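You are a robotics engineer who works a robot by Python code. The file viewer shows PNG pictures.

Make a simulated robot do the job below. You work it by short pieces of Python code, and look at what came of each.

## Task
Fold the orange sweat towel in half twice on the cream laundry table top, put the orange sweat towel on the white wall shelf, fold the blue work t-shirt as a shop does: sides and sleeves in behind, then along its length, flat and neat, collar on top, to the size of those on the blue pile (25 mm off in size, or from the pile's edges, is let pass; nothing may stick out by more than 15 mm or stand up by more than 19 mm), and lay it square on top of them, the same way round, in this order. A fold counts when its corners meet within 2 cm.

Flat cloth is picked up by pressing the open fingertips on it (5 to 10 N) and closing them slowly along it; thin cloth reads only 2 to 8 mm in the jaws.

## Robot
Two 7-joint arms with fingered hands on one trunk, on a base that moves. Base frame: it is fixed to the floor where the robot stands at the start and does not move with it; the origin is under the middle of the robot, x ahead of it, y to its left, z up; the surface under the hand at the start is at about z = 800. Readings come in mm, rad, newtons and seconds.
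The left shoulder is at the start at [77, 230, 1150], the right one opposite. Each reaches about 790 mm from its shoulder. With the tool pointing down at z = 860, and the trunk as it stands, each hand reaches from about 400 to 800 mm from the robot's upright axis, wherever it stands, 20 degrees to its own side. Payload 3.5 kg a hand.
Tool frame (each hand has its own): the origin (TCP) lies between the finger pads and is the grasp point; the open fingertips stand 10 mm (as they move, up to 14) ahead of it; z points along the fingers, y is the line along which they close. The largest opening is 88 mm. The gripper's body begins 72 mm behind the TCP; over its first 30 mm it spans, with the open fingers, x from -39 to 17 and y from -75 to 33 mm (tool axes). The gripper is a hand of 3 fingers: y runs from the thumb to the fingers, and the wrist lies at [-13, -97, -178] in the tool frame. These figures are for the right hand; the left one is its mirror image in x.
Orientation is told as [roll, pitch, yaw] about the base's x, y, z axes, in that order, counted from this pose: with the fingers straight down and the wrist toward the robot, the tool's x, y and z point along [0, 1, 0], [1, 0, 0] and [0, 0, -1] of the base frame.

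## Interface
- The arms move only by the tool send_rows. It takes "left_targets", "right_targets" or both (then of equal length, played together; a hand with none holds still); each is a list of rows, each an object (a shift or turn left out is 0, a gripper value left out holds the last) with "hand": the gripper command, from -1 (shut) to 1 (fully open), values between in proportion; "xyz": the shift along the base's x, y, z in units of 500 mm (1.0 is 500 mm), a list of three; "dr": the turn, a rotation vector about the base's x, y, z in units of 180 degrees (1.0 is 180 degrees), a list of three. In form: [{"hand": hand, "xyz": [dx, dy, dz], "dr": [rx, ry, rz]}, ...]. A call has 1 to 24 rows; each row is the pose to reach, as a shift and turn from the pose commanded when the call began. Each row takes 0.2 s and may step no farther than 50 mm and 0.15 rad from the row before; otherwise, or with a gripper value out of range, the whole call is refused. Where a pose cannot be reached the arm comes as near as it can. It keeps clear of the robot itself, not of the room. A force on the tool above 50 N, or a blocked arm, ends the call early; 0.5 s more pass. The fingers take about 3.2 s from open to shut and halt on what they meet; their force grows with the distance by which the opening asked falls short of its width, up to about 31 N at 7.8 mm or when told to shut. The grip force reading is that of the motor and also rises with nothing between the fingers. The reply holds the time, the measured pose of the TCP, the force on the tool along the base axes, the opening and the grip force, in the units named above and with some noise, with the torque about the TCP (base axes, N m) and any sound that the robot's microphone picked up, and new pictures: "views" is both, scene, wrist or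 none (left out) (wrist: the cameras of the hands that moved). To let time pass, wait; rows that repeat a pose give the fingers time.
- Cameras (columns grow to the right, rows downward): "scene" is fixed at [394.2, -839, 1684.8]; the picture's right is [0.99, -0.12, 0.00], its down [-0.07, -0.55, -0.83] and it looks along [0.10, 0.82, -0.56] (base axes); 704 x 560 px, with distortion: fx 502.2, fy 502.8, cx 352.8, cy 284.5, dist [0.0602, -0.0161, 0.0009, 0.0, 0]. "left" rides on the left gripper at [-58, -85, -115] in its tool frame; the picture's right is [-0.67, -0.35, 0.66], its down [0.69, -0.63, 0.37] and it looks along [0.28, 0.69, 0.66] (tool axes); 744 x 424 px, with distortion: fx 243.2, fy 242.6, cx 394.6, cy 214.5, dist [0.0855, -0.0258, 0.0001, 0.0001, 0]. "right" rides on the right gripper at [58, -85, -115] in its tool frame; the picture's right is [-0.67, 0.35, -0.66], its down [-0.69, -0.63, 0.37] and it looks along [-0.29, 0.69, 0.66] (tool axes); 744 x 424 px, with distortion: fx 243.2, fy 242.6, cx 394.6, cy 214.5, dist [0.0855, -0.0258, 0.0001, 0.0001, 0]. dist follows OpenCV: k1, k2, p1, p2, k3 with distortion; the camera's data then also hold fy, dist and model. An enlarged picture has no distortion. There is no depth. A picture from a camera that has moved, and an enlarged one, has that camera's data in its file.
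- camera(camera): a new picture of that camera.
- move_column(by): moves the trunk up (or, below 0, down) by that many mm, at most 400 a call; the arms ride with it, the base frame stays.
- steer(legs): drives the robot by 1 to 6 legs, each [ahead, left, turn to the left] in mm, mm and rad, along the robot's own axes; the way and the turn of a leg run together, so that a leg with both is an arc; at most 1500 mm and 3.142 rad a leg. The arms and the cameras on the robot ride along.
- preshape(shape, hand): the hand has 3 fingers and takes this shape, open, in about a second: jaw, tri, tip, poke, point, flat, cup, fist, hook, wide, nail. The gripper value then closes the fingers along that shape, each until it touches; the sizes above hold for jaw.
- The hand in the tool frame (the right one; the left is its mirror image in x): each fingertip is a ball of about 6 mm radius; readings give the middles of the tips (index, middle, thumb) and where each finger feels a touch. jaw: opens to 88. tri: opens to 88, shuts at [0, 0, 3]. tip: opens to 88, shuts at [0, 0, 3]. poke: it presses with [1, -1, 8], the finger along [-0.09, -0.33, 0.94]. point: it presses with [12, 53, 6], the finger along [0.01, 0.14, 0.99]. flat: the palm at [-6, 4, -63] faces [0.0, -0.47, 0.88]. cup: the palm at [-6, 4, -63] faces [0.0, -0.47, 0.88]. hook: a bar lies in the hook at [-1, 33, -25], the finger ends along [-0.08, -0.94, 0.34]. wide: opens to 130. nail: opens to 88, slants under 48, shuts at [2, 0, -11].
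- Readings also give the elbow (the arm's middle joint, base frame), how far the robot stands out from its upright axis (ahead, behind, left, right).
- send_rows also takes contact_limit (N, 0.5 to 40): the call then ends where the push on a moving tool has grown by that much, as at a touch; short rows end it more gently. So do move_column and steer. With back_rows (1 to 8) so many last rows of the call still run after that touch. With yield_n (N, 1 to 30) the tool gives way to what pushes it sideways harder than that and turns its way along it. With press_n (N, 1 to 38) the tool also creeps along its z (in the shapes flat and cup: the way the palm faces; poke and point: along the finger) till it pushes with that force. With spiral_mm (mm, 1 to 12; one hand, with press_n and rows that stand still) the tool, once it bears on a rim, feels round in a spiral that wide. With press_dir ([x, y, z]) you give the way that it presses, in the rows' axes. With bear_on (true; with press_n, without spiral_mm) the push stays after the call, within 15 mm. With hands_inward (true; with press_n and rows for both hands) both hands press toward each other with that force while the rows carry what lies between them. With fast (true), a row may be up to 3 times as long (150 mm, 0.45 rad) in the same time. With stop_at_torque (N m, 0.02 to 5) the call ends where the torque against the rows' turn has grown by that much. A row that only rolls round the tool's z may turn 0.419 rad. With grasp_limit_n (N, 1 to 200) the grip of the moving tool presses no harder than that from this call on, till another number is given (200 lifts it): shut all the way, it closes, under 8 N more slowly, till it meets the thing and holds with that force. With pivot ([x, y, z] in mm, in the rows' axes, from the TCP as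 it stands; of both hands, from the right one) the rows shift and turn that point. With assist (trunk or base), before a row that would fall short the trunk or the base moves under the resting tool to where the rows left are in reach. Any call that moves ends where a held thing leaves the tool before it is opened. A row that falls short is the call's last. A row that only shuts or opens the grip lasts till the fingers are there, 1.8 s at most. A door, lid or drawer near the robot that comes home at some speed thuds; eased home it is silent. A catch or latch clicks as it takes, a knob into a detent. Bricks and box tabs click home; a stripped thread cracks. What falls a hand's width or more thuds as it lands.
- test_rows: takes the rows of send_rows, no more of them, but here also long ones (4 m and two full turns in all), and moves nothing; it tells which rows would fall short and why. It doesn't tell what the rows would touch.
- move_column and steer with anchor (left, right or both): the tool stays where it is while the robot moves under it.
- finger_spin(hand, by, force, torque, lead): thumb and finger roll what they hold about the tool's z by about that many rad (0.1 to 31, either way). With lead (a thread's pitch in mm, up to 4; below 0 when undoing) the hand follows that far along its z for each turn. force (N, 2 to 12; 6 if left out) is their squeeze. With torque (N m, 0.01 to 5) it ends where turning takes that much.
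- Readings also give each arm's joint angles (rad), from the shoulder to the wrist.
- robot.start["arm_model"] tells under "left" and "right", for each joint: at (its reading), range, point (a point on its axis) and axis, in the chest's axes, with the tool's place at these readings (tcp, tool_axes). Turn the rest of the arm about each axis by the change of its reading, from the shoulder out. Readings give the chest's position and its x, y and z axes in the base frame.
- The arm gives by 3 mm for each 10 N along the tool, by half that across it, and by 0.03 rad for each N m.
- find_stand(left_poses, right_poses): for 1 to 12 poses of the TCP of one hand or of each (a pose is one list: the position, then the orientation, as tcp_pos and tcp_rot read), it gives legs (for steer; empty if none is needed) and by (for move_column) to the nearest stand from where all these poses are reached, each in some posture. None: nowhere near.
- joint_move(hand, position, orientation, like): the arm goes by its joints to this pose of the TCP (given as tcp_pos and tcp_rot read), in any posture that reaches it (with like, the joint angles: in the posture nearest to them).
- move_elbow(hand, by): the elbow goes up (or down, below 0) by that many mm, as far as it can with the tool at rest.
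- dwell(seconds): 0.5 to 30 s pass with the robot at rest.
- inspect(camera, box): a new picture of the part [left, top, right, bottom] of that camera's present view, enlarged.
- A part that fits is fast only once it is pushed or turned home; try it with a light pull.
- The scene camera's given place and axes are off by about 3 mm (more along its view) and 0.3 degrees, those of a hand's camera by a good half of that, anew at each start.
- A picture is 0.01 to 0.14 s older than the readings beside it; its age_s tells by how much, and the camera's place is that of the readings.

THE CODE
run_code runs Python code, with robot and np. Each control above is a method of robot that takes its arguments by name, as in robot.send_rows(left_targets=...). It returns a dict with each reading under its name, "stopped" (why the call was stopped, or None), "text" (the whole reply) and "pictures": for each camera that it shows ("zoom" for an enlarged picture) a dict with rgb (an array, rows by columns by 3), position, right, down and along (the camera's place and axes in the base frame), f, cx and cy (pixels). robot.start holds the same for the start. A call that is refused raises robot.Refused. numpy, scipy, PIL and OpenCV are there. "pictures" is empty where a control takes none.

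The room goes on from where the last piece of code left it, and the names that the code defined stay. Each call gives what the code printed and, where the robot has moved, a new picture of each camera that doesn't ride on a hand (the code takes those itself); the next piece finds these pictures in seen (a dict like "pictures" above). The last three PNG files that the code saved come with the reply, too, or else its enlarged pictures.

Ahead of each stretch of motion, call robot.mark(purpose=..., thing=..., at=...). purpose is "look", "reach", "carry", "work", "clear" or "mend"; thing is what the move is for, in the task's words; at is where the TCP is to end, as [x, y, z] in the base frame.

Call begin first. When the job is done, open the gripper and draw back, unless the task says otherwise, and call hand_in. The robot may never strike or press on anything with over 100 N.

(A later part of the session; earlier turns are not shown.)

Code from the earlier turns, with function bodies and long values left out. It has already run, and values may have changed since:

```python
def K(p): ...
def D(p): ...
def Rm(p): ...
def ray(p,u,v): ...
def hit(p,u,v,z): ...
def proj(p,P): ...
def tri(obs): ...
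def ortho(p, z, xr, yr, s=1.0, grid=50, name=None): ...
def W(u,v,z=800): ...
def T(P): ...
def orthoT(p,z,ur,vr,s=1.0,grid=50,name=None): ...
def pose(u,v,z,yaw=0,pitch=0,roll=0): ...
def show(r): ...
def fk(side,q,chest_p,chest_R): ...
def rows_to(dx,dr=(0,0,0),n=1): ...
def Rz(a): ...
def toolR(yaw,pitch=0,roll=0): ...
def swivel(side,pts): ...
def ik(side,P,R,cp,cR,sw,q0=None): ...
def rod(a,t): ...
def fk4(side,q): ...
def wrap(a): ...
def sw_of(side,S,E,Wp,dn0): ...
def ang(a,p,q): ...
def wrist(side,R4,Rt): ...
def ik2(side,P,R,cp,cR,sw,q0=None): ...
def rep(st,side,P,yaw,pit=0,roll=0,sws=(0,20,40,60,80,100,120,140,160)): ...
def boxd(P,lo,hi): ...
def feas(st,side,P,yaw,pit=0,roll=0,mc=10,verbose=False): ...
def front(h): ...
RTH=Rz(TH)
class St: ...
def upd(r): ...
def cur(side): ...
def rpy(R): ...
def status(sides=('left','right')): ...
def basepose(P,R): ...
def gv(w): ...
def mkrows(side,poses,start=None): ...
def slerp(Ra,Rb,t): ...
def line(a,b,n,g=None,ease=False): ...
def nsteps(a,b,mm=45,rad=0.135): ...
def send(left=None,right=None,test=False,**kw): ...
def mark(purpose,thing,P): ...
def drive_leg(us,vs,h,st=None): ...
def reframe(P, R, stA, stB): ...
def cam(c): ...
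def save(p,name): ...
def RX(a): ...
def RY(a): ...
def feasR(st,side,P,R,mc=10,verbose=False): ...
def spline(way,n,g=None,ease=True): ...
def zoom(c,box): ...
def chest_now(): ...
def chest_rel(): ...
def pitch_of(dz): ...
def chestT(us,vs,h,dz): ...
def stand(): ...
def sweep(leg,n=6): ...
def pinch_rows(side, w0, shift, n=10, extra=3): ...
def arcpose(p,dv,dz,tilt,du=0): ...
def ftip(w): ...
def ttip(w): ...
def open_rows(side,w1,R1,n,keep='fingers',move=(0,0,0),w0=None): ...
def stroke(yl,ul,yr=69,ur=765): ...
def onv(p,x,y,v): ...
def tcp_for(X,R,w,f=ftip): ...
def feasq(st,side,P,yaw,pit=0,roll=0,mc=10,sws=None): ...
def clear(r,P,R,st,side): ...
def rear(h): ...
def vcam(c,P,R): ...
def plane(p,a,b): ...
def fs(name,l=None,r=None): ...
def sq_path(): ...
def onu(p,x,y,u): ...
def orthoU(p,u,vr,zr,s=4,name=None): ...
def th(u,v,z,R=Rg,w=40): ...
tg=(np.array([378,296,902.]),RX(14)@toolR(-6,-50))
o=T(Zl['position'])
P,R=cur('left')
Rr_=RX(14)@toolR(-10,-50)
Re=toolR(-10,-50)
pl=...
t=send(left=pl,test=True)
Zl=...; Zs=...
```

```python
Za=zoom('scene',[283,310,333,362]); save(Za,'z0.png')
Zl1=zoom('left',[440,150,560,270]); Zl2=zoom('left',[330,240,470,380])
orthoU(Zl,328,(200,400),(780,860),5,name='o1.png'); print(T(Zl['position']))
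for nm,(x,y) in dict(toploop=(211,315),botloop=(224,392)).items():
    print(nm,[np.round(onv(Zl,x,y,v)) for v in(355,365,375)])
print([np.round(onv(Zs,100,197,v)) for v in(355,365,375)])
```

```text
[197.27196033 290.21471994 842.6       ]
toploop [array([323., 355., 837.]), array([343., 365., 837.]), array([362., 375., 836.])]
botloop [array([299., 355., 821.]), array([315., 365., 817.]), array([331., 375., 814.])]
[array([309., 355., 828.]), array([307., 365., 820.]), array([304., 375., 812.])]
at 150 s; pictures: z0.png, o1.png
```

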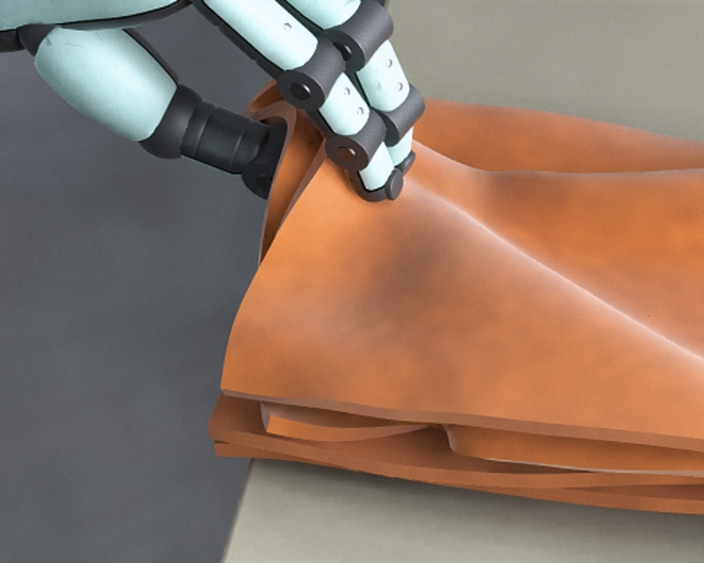

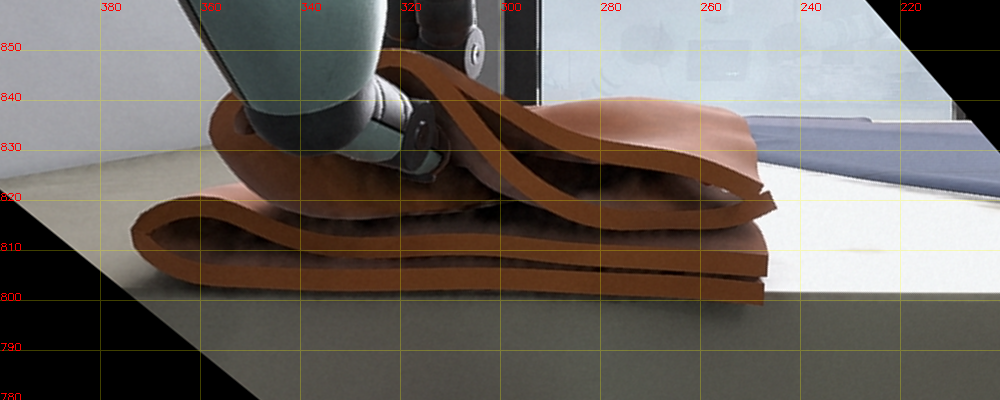

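```python
P,R=cur('left'); X=P+R@ttip(4)+[3,3,-2]; print(X)
pl=line((P,R),(X-R@ttip(4),R),2)
for i in range(1,9):
    w=4+56*i/8; pl.append((X-R@ttip(w),R,gv(w)))
pl+=spline([pl[-1][:2],th(X[0]-18,X[1],X[2]-2,R,60),th(X[0]-34,X[1]-2,X[2]-12,R,60),th(X[0]-56,X[1]-8,X[2]-30,R,60)],9,gv(60))
t=send(left=pl,test=True)
if 'every row' in t['text']:
    mark('clear','orange sweat towel',pl[-1][0])
    send(left=pl); status(['left'])
    Zs=zoom('scene',[280,290,410,380]); Zl=zoom('left',[320,100,600,380]); a=orthoU(Zl,325,(200,400),(780,860),5); b=orthoT(Zs,815,(260,617.2),(200,400),2.8); save(np.vstack([a,b[:,:1000]]),'o1.png'); Za=zoom('scene',[283,315,333,365]); save(Za,'z0.png')
```

```text
[348.0352634  325.34435214 824.07033691]
every row is in reach
t 154.0 stopped None stand [  32.8 -212.6    2.4 -117. ]
  left [313.2 313.3 823.3] rpy [  0.2 -49.8 -10.3] F [1.  1.  0.4] w 59.7 gf 0.1 el [-67. 156. 787.] q [-0.42  0.38  1.15  2.08  2.53 -1.16 -0.81]
at 154 s; pictures: scene, o1.png, z0.png
```

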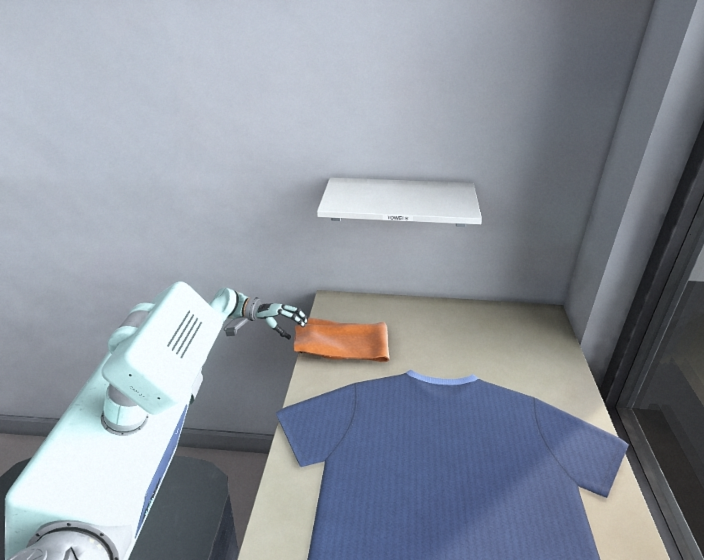

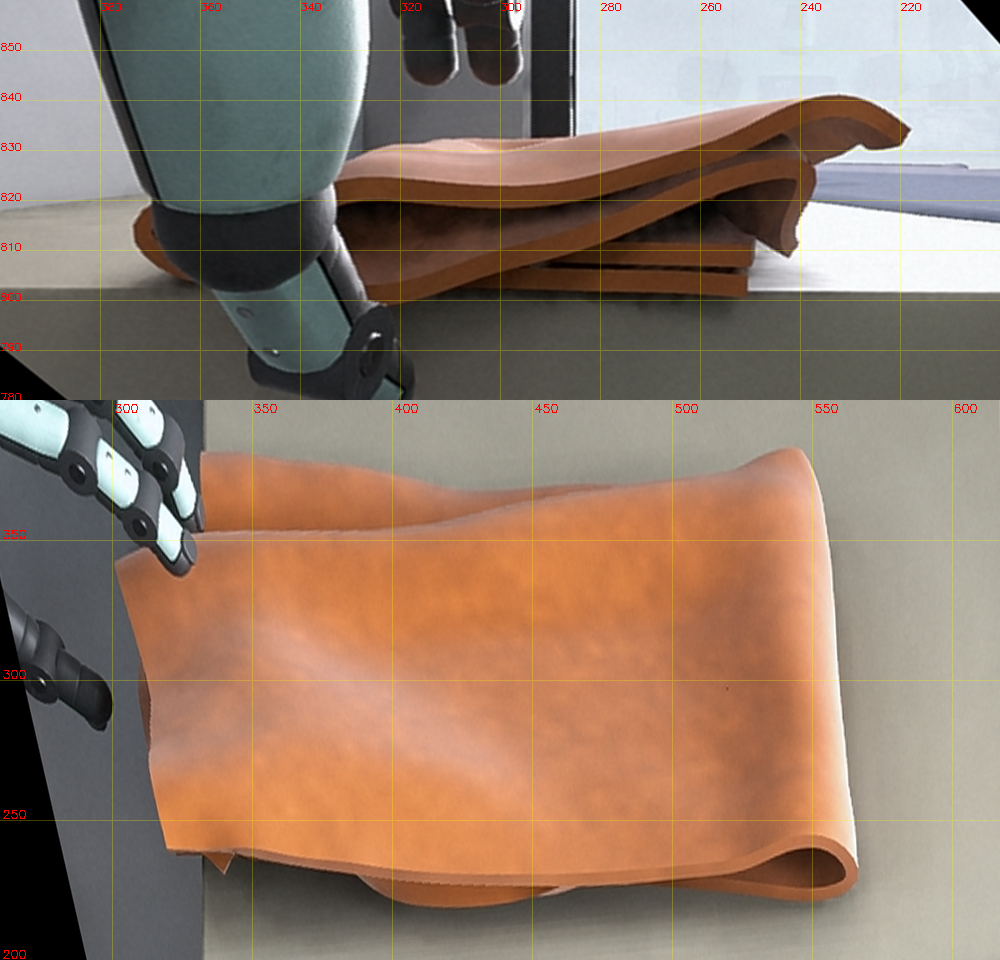

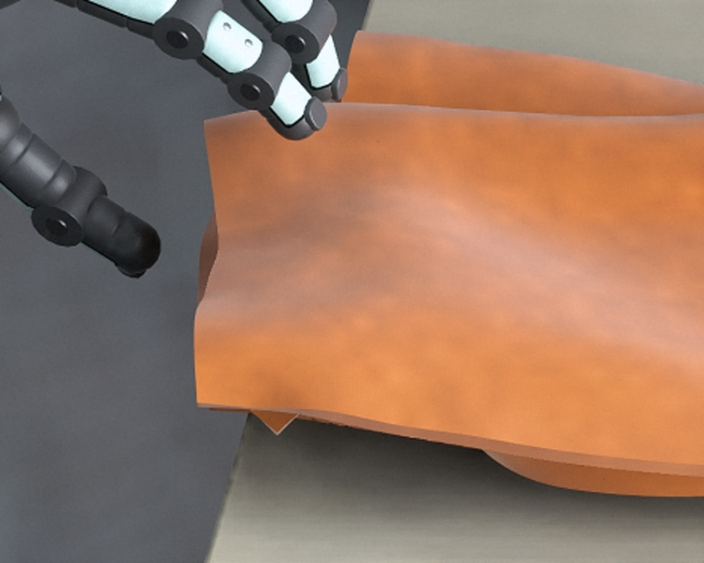

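```python
Rg=toolR(-2,-50); w=60
pl=spline([cur('left'),th(296,300,783,Rg,w),th(314,295,782,Rg,w),th(323,295,789,Rg,w),th(323.5,295,817,Rg,w)],10)
for i in range(1,12):
    wi=w*(1-i/11); pl.append((*th(323.5,295,817,Rg,max(wi,5)),gv(wi)))
pl+=[pl[-1]]*2
t=send(left=pl,test=True)
if 'every row' in t['text']:
    mark('mend','orange sweat towel',pl[-1][0])
    send(left=pl); status(['left'])
    Za=zoom('scene',[265,305,345,375]); save(Za,'z0.png'); Zl=zoom('left',[320,100,600,380]); save(Zl,'l.png')
```

```text
every row is in reach
t 159.3 stopped None stand [  32.8 -212.6    2.4 -117. ]
  left [327.8 294.7 825. ] rpy [  0.5 -50.   -2.1] F [ 1.9 -0.9  1.3] w 3.0 gf 30.7 el [-74. 129. 779.] q [-0.44  0.29  1.1   2.26  2.26 -0.92 -0.74]
at 160 s; pictures: scene, z0.png, l.png
```

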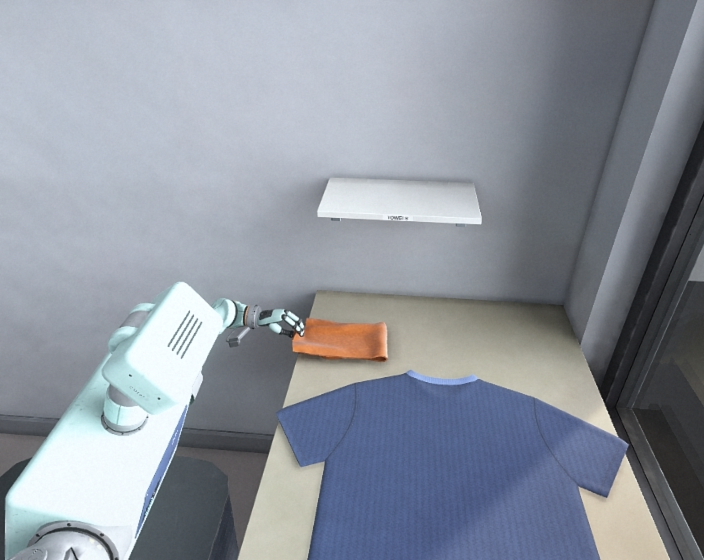

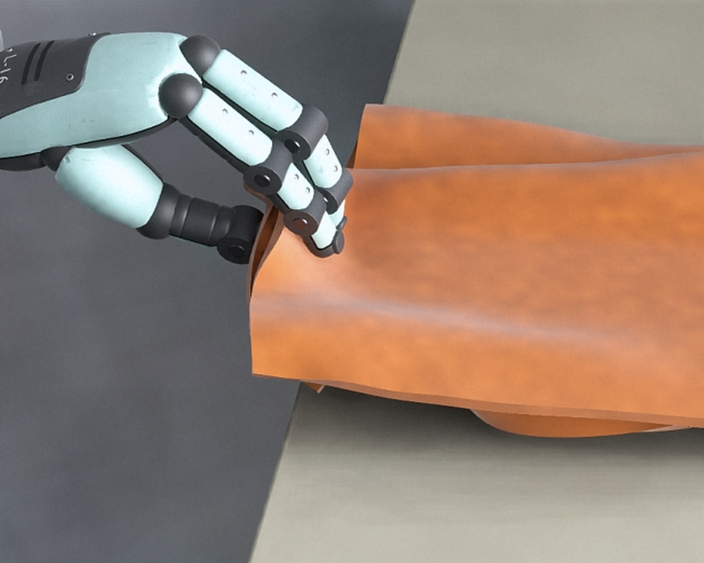

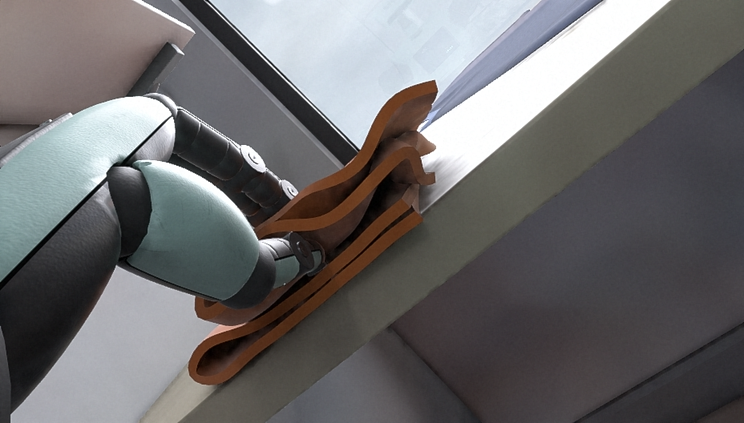

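```python
P,R=cur('left')
p1=spline([(P,R),((372,303,885),toolR(-2,-42)),((480,312,925),toolR(-3,-30)),((610,318,925),toolR(-4,-20)),((690,319,880),toolR(-5,-12)),((680,320,860),toolR(-6,-10))],20)
p2=spline([p1[-1][:2],((600,322,858),toolR(-7,-12)),((480,324,858),toolR(-8,-18)),((400,326,856),toolR(-9,-26))],16)
for p in p1[::3]+p2[::4]: print(np.round(p[0]),feasR(stand(),'left',p[0],p[1]))
t=send(left=p1+p2[3::4],test=True)
if 'every row' in t['text']:
    mark('mend','orange sweat towel',p2[-1][0])
    send(left=p1); Zs1=zoom('scene',[280,280,480,380]); save(Zs1,'z0.png')
    send(left=p2); status(['left'])
    Zs=zoom('scene',[280,290,430,380]); save(Zs,'z1.png'); Zl=zoom('left',[320,100,660,424]); save(Zl,'l.png')
```

```text
[336. 297. 841.] [0, 15, 30, 45, 60, 75, 105]
[372. 303. 885.] [0, 15, 30, 45, 60, 75, 90]
[433. 309. 916.] [0, 15, 30, 45, 60, 75, 90]
[507. 314. 925.] [15, 30, 45, 60, 75, 90]
[582. 317. 925.] [30, 45, 60, 75, 90]
[654. 318. 914.] [30, 45, 60, 75, 90, 105]
[689. 319. 875.] [30, 45, 60, 75, 90, 105, 120]
[667. 320. 860.] [45, 60, 75, 90, 105, 120]
[599. 322. 858.] [30, 45, 60, 75, 90, 105, 120, 150]
[520. 323. 858.] [15, 30, 45, 60, 75, 90, 105]
[444. 325. 857.] [0, 15, 30, 45, 60, 75, 90]
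every row is in reach
t 172.1 stopped None stand [  32.8 -212.6    2.4 -117. ]
  left [399.6 326.  856.2] rpy [  0.2 -25.7  -9.3] F [-0.5  0.7  0.7] w 0.0 gf 31.6 el [-36. 283. 938.] q [-0.7   1.01  1.1   2.06  2.16 -0.82 -0.34]
at 173 s; pictures: scene, z0.png, z1.png, l.png
```

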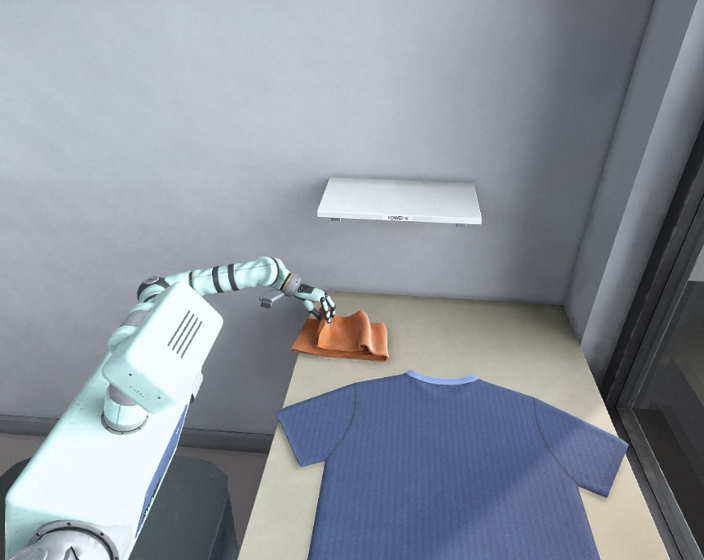

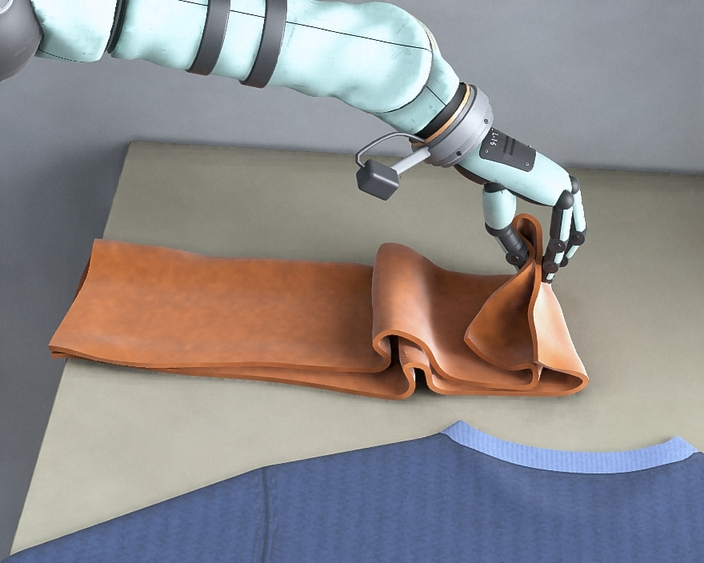

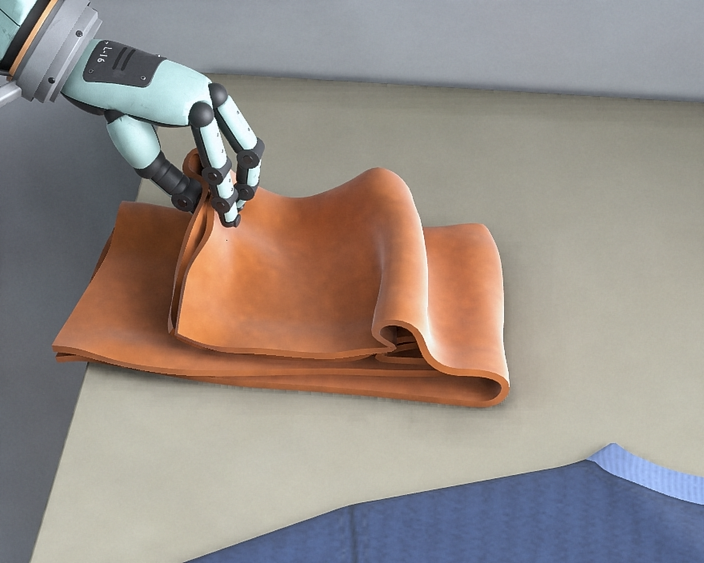

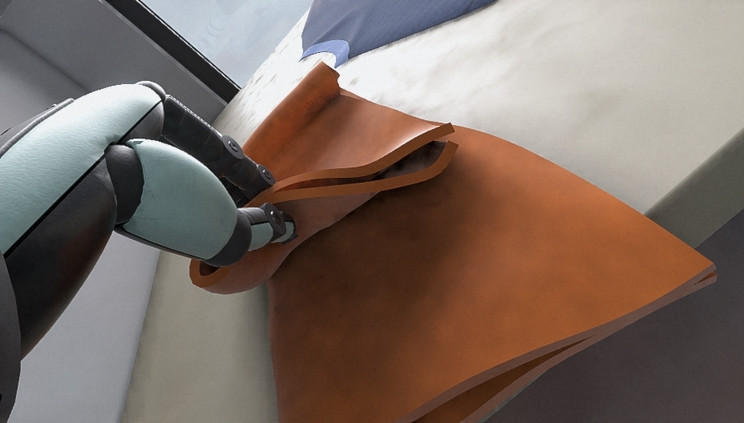

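```python
P,R=cur('left')
p1=spline([(P,R),((470,324,905),toolR(-6,-22)),((620,321,922),toolR(-4,-16)),((715,320,912),toolR(-3,-12)),((752,320,872),toolR(-3,-8))],16)
for p in p1[::3]: print(np.round(p[0]),feasR(stand(),'left',p[0],p[1]))
t=send(left=p1,test=True)
if 'every row' in t['text']:
    mark('mend','orange sweat towel',p1[-1][0])
    send(left=p1); status(['left']); Zs1=zoom('scene',[280,280,500,380]); save(Zs1,'z0.png'); orthoT(Zs1,808,(280,820),(190,420),1.9,name='o1.png')
```

```text
[414. 326. 870.] [0, 15, 30, 45, 60, 75, 90]
[470. 324. 905.] [0, 15, 30, 45, 60, 75, 90]
[548. 322. 918.] [15, 30, 45, 60, 75, 90]
[632. 321. 922.] [30, 45, 60, 75, 90, 120]
[709. 320. 913.] [0, 15, 30, 45, 60, 75, 90, 105, 120]
[752. 320. 872.] [0, 15, 30, 45, 60, 75, 90, 105, 120]
every row is in reach
t 180.8 stopped None stand [  32.8 -212.6    2.4 -117. ]
  left [752.2 320.2 871.6] rpy [-0.2 -8.3 -3. ] F [ 0.2 -1.1  0. ] w 0.0 gf 31.1 el [369. 246. 954.] q [ 1.36  1.11 -0.24  0.8   1.56 -1.38  0.07]
at 181 s; pictures: scene, z0.png, o1.png
```

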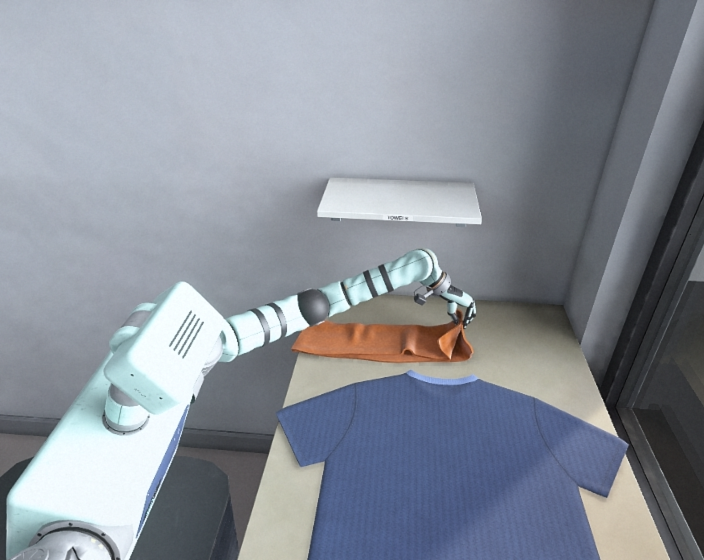

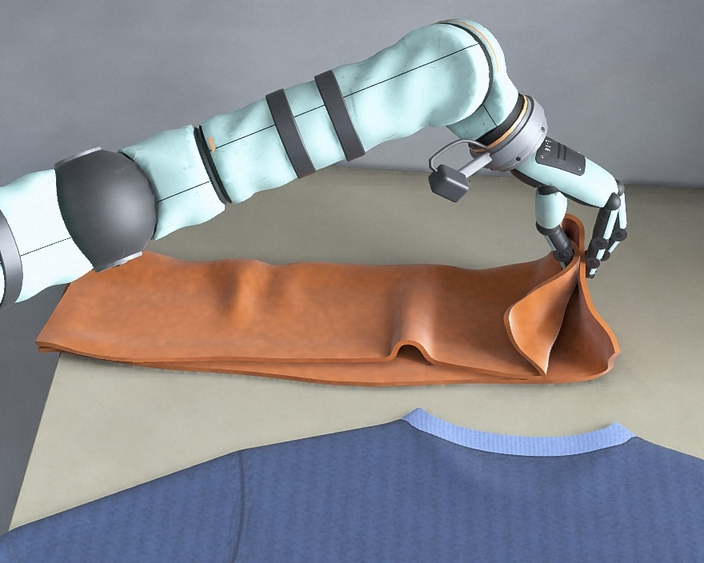

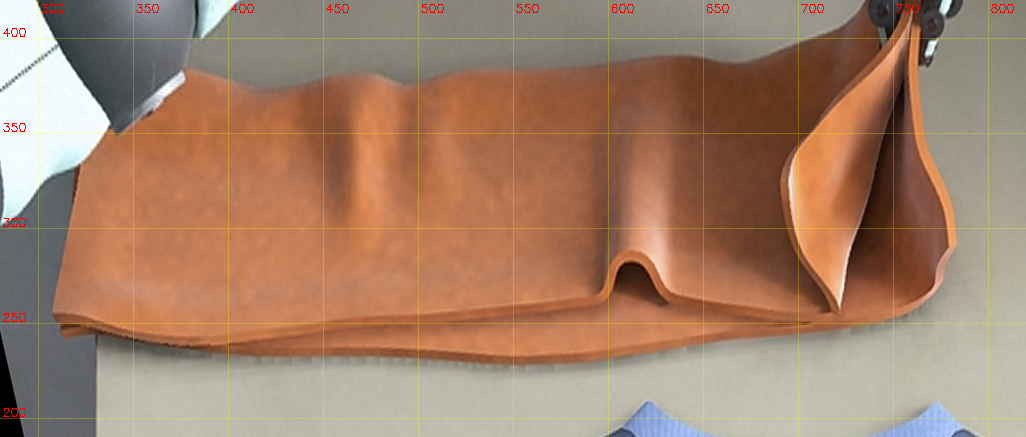

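```python
P,R=cur('left')
p2=spline([(P,R),((700,321,862),toolR(-5,-10)),((580,323,858),toolR(-6,-13)),((470,325,858),toolR(-8,-18)),((385,327,855),toolR(-9,-26))],22)
t=send(left=p2,test=True)
if 'every row' in t['text']:
    mark('work','orange sweat towel',p2[-1][0])
    send(left=p2); status(['left'])
    Zs=zoom('scene',[280,290,430,380]); save(Zs,'z1.png'); Zl=zoom('left',[320,100,660,424]); save(Zl,'l.png'); orthoT(Zs,812,(280,640),(200,420),2.8,name='o1.png')
```

```text
every row is in reach
t 189.5 stopped None stand [  32.8 -212.6    2.4 -117. ]
  left [384.6 326.7 855.1] rpy [ -0.1 -25.9  -8.8] F [ 1.3  1.1 -0.1] w 0.0 gf 31.0 el [  4. 257. 820.] q [-0.26  0.78  1.18  2.1   2.06 -1.4  -0.04]
at 190 s; pictures: scene, z1.png, l.png, o1.png
```

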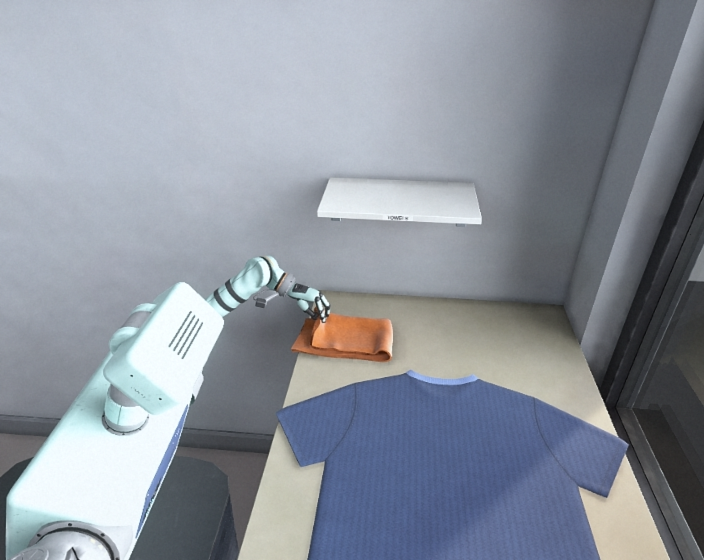

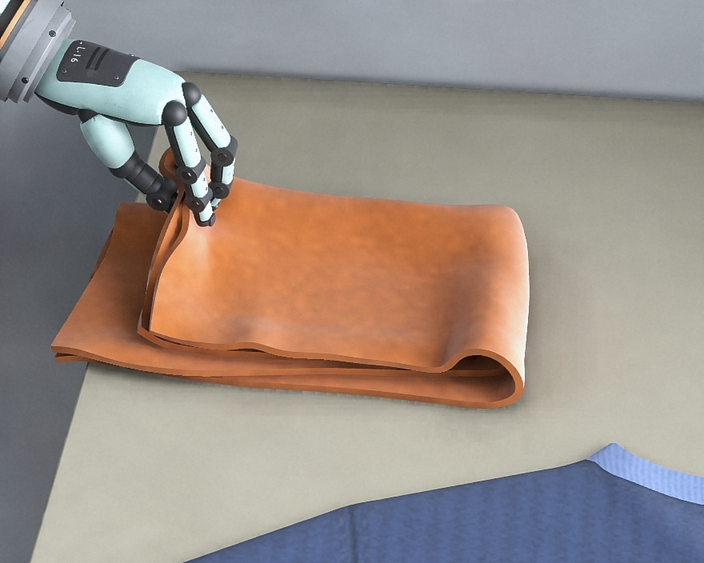

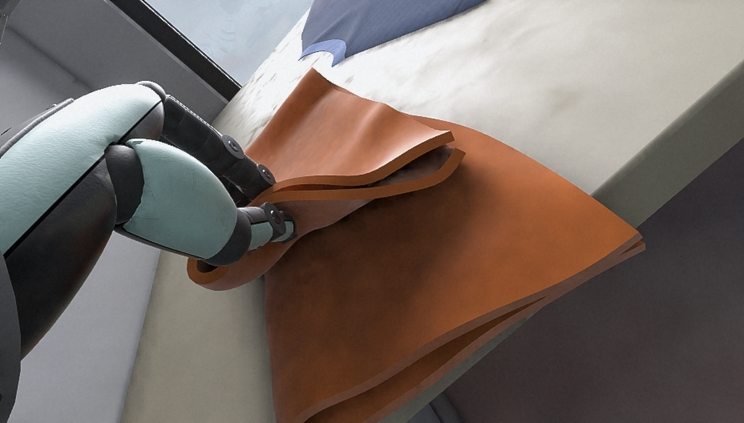

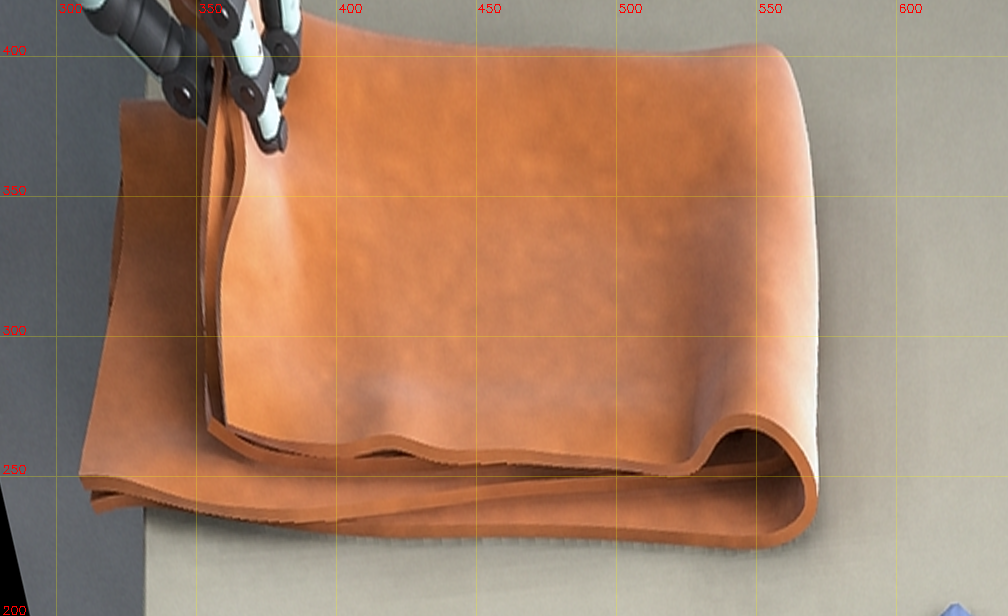

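```python
P,R=cur('left'); Re=toolR(-9,-48); e=(np.array([339,323,832.]),Re)
pl=spline([(P,R),((362,325,843),slerp(R,Re,.6)),e],7)
t=send(left=pl,test=True)
send(left=pl); status(['left'])
Zs=zoom('scene',[280,290,410,380]); Zl=zoom('left',[320,100,600,380]); a=orthoU(Zl,318,(200,400),(780,860),5); b=orthoT(Zs,812,(260,617.2),(200,400),2.8); save(np.vstack([a,b[:,:1000]]),'o1.png')
```

```text
every row is in reach
t 195.4 stopped None stand [  32.8 -212.6    2.4 -117. ]
  left [338.6 323.  832.8] rpy [  0.4 -47.7  -9.3] F [2.4 0.4 1. ] w 0.0 gf 30.6 el [ -1. 164. 740.] q [-0.16  0.37  1.29  2.08  2.31 -1.4  -0.48]
at 195 s; pictures: scene, o1.png
```

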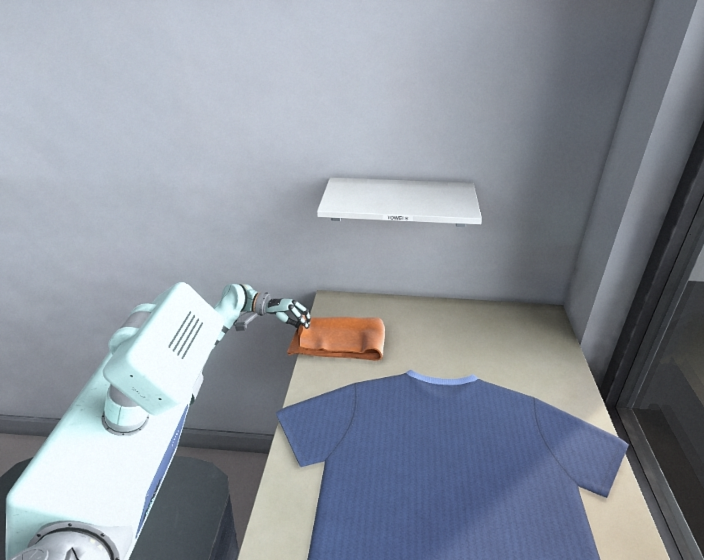

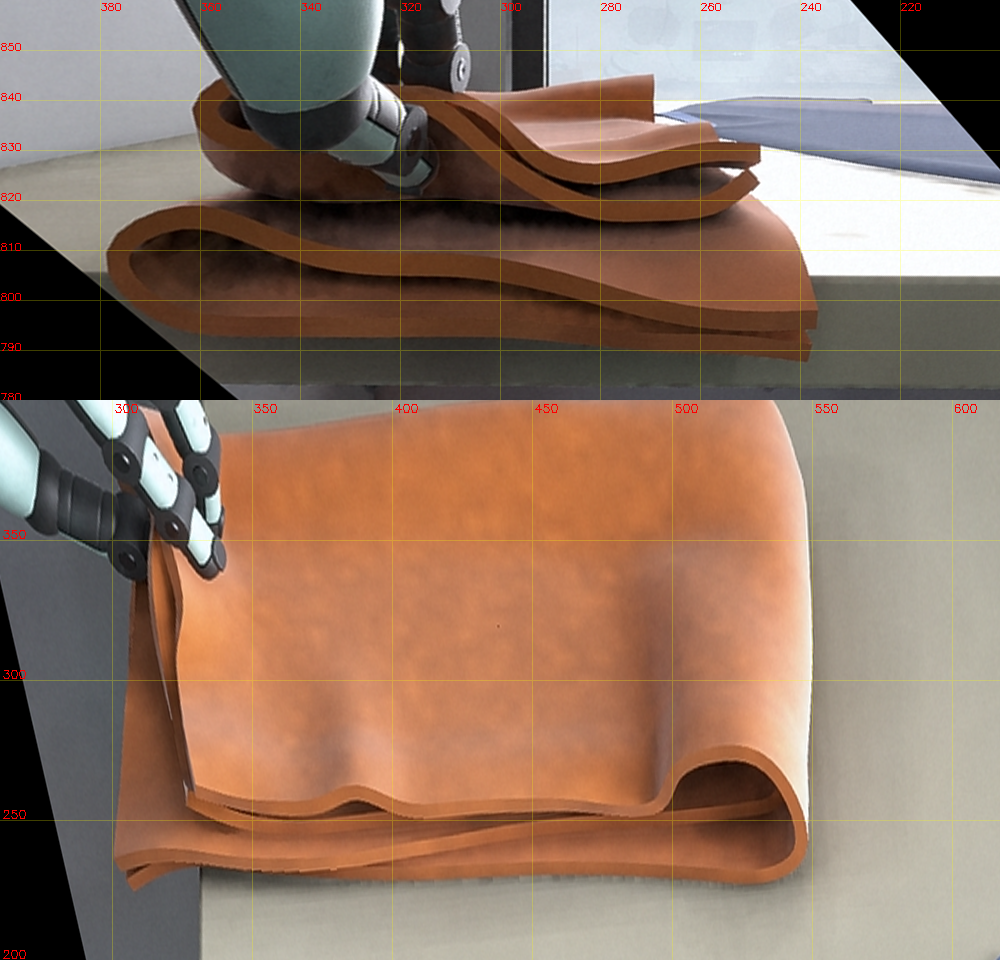

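```python
P,R=cur('left'); R2=toolR(-12,-36)
pl=spline([(P,R),((346,323,860),slerp(R,R2,.6)),((336,322,882),R2)],7)
send(left=pl); status(['left'])
Zs=zoom('scene',[280,290,410,380]); Zl=zoom('left',[320,100,640,420]); a=orthoU(Zl,318,(200,400),(780,900),5); b=orthoT(Zs,812,(260,617.2),(200,400),2.8); save(np.vstack([a,b[:,:1000]]),'o1.png')
```

```text
t 197.2 stopped None stand [  32.8 -212.6    2.4 -117. ]
  left [336.7 321.7 881.7] rpy [  0.1 -36.  -12.2] F [-0.2  0.9 -0.9] w 0.0 gf 31.5 el [-25. 225. 806.] q [-0.31  0.63  1.33  2.11  2.33 -1.42 -0.24]
at 197 s; pictures: scene, o1.png
```

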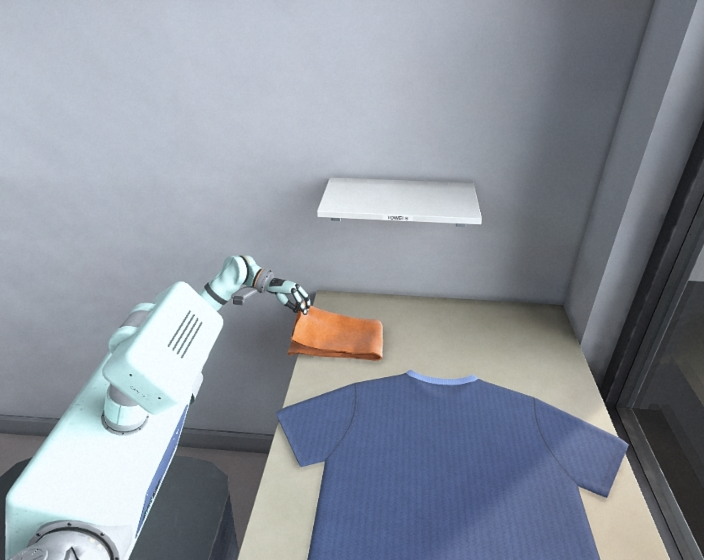

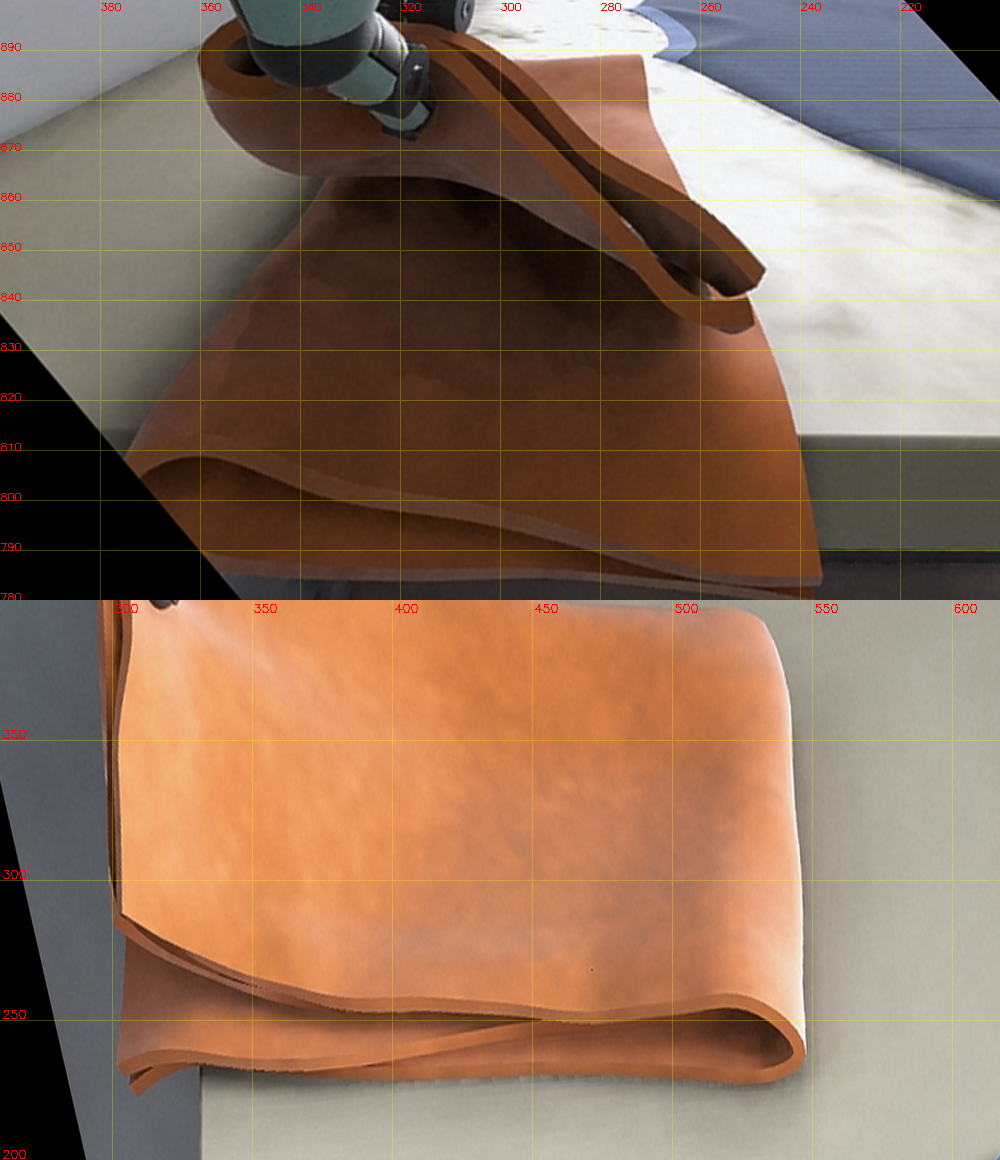

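```python
P,R=cur('left'); Re=toolR(-10,-50); e=(np.array([319,320,829.]),Re)
pl=spline([(P,R),((325,321,854),slerp(R,Re,.5)),e],6); X=e[0]+Re@ttip(2)
for i in range(1,9):
    w=2+58*i/8; pl.append((X-Re@ttip(w),Re,gv(w)))
pl+=spline([pl[-1][:2],th(X[0]-18,X[1],X[2]-3,Re,60),th(X[0]-36,X[1]-2,X[2]-14,Re,60),th(X[0]-48,X[1]-12,X[2]-44,Re,60)],9,gv(60))
t=send(left=pl,test=True)
if 'every row' in t['text']:
    mark('clear','orange sweat towel',pl[-1][0])
    send(left=pl); status(['left'])
    Zs=zoom('scene',[270,290,400,380]); Zl=zoom('left',[320,90,600,370]); a=orthoU(Zl,302,(200,400),(770,850),5); b=orthoT(Zs,812,(240,597.2),(200,400),2.8); save(np.vstack([a,b[:,:1000]]),'o1.png'); Za=zoom('scene',[273,315,323,365]); save(Za,'z0.png')
```

```text
every row is in reach
t 206.1 stopped None stand [  32.8 -212.6    2.4 -117. ]
  left [288.7 304.1 807.3] rpy [ -0.1 -50.2 -10.1] F [0.7 0.3 1.1] w 59.4 gf 0.0 el [-21. 116. 731.] q [-0.2   0.21  1.35  2.08  2.5  -1.54 -0.58]
at 206 s; pictures: scene, o1.png, z0.png
```

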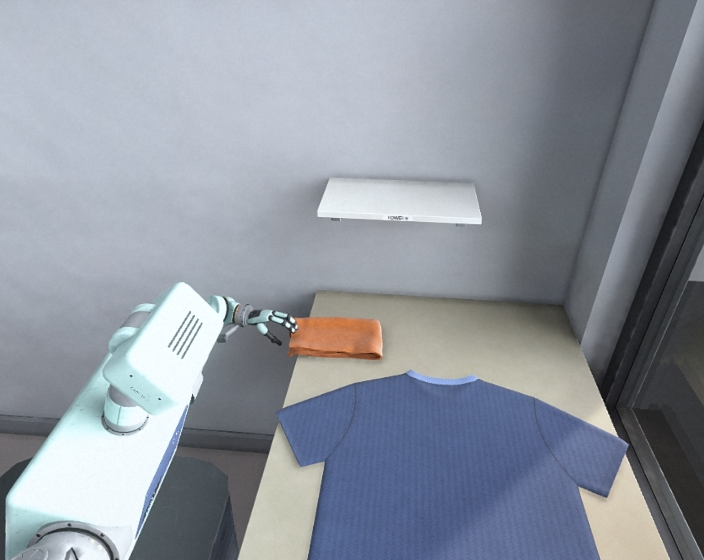

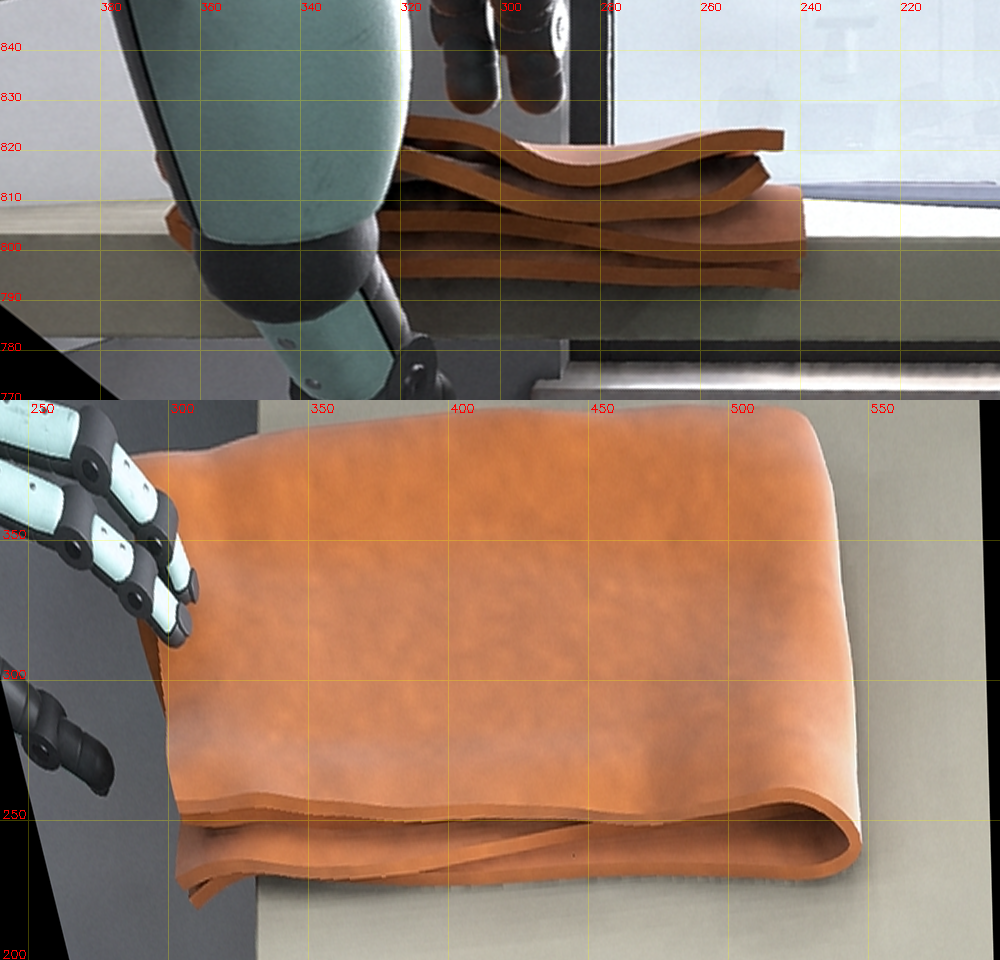

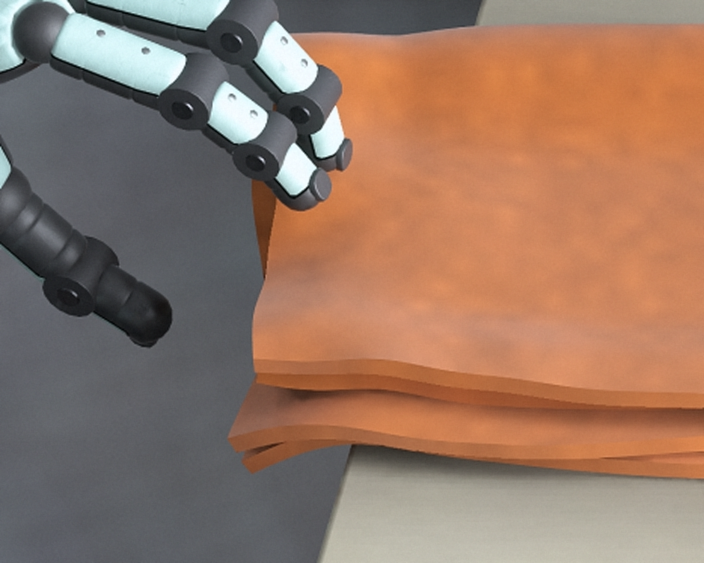

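```python
status(['left','right']); print(stand())
pS=cam('scene'); pL=cam('left')
save(pS,'s.png'); save(pL,'l.png')
```

```text
t 206.1 stopped None stand [  32.8 -212.6    2.4 -117. ]
  left [288.7 304.1 807.3] rpy [ -0.1 -50.2 -10.1] F [0.7 0.3 1.1] w 59.4 gf 0.0 el [-21. 116. 731.] q [-0.2   0.21  1.35  2.08  2.5  -1.54 -0.58]
  right [ 321.3 -702.3  928.9] rpy [ -7.8  36.2 -44.9] F [ 1.3 -3.3 -0.3] w 42.0 gf 0.0 el [  73. -733. 1048.] q [-1.    1.4   1.64  2.    2.76 -2.46  1.81]
(np.float64(32.759517126673806), np.float64(-212.57910066050042), np.float64(2.4002807900797714), -117.0)
at 206 s; pictures: s.png, l.png
```

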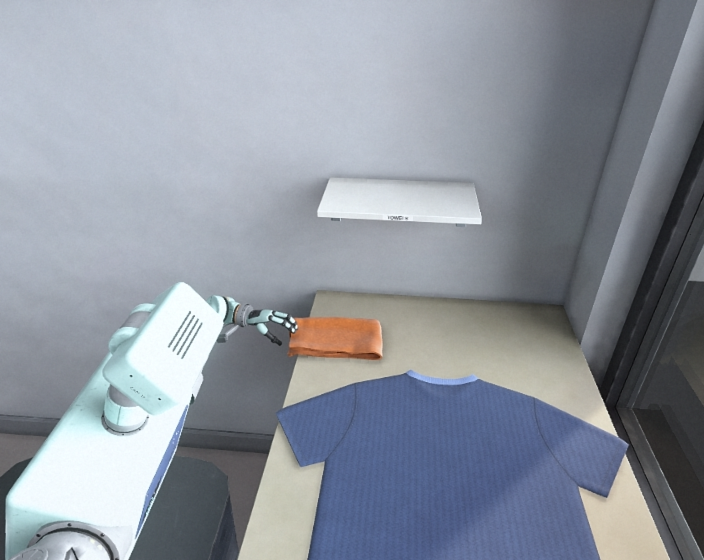

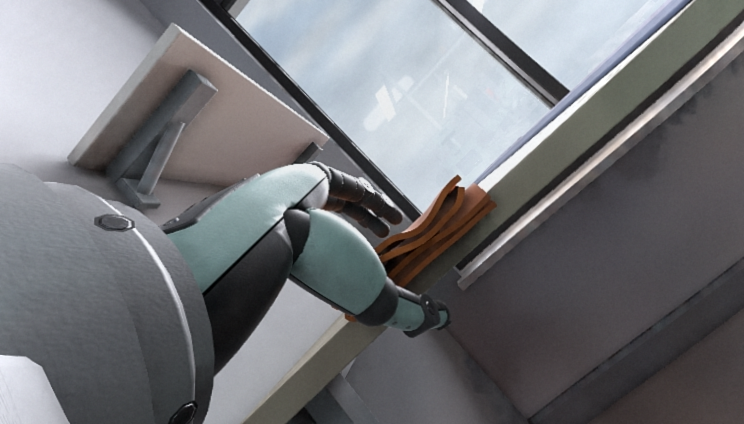

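```python
z1=zoom('left',[320,140,540,350]); save(z1,'z1.png')
z2=zoom('scene',[240,290,400,380]); save(z2,'z2.png')
orthoT(z2,812,(260,600),(200,420),3,name='o.png')
P,R=cur('left'); print(P, P+R@ttip(60), P+R@ftip(60))
```

```text
[288.68353768 304.1346167  807.3       ] [267.31458096 307.93317361 778.13446119] [313.83224854 299.65329298 833.26440024]
at 206 s; pictures: z1.png, z2.png, o.png
```

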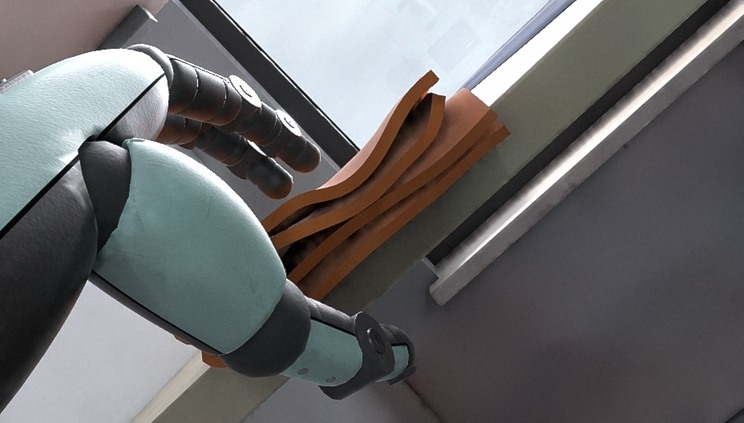

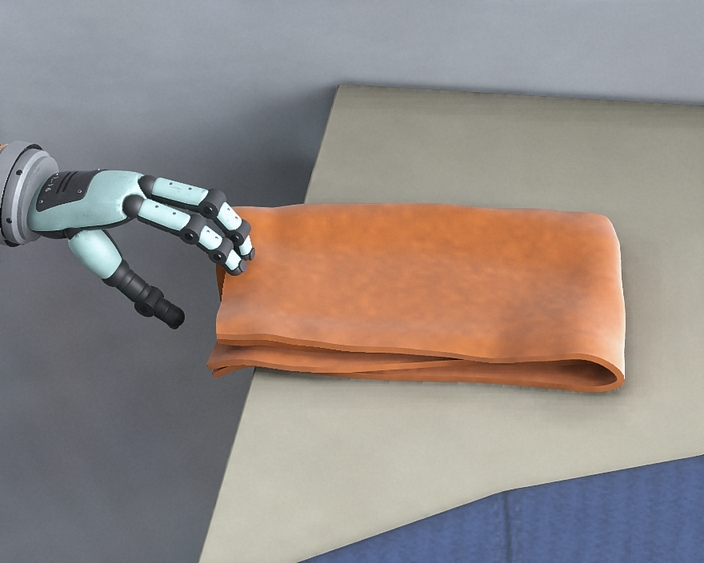

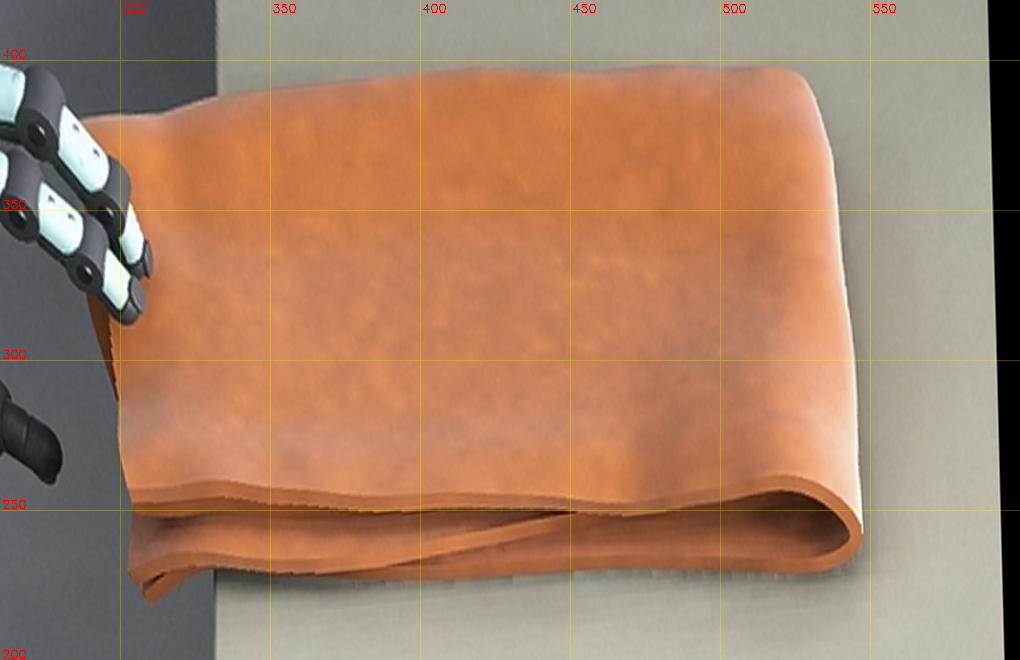

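```python
z1=zoom('left',[425,160,515,220]); save(z1,'z1.png')
z2=zoom('scene',[275,335,325,370]); save(z2,'z2.png')
print(z1['rgb'].shape,z2['rgb'].shape)
```

```text
(423, 744, 3) (563, 704, 3)
at 206 s; pictures: z1.png, z2.png
```

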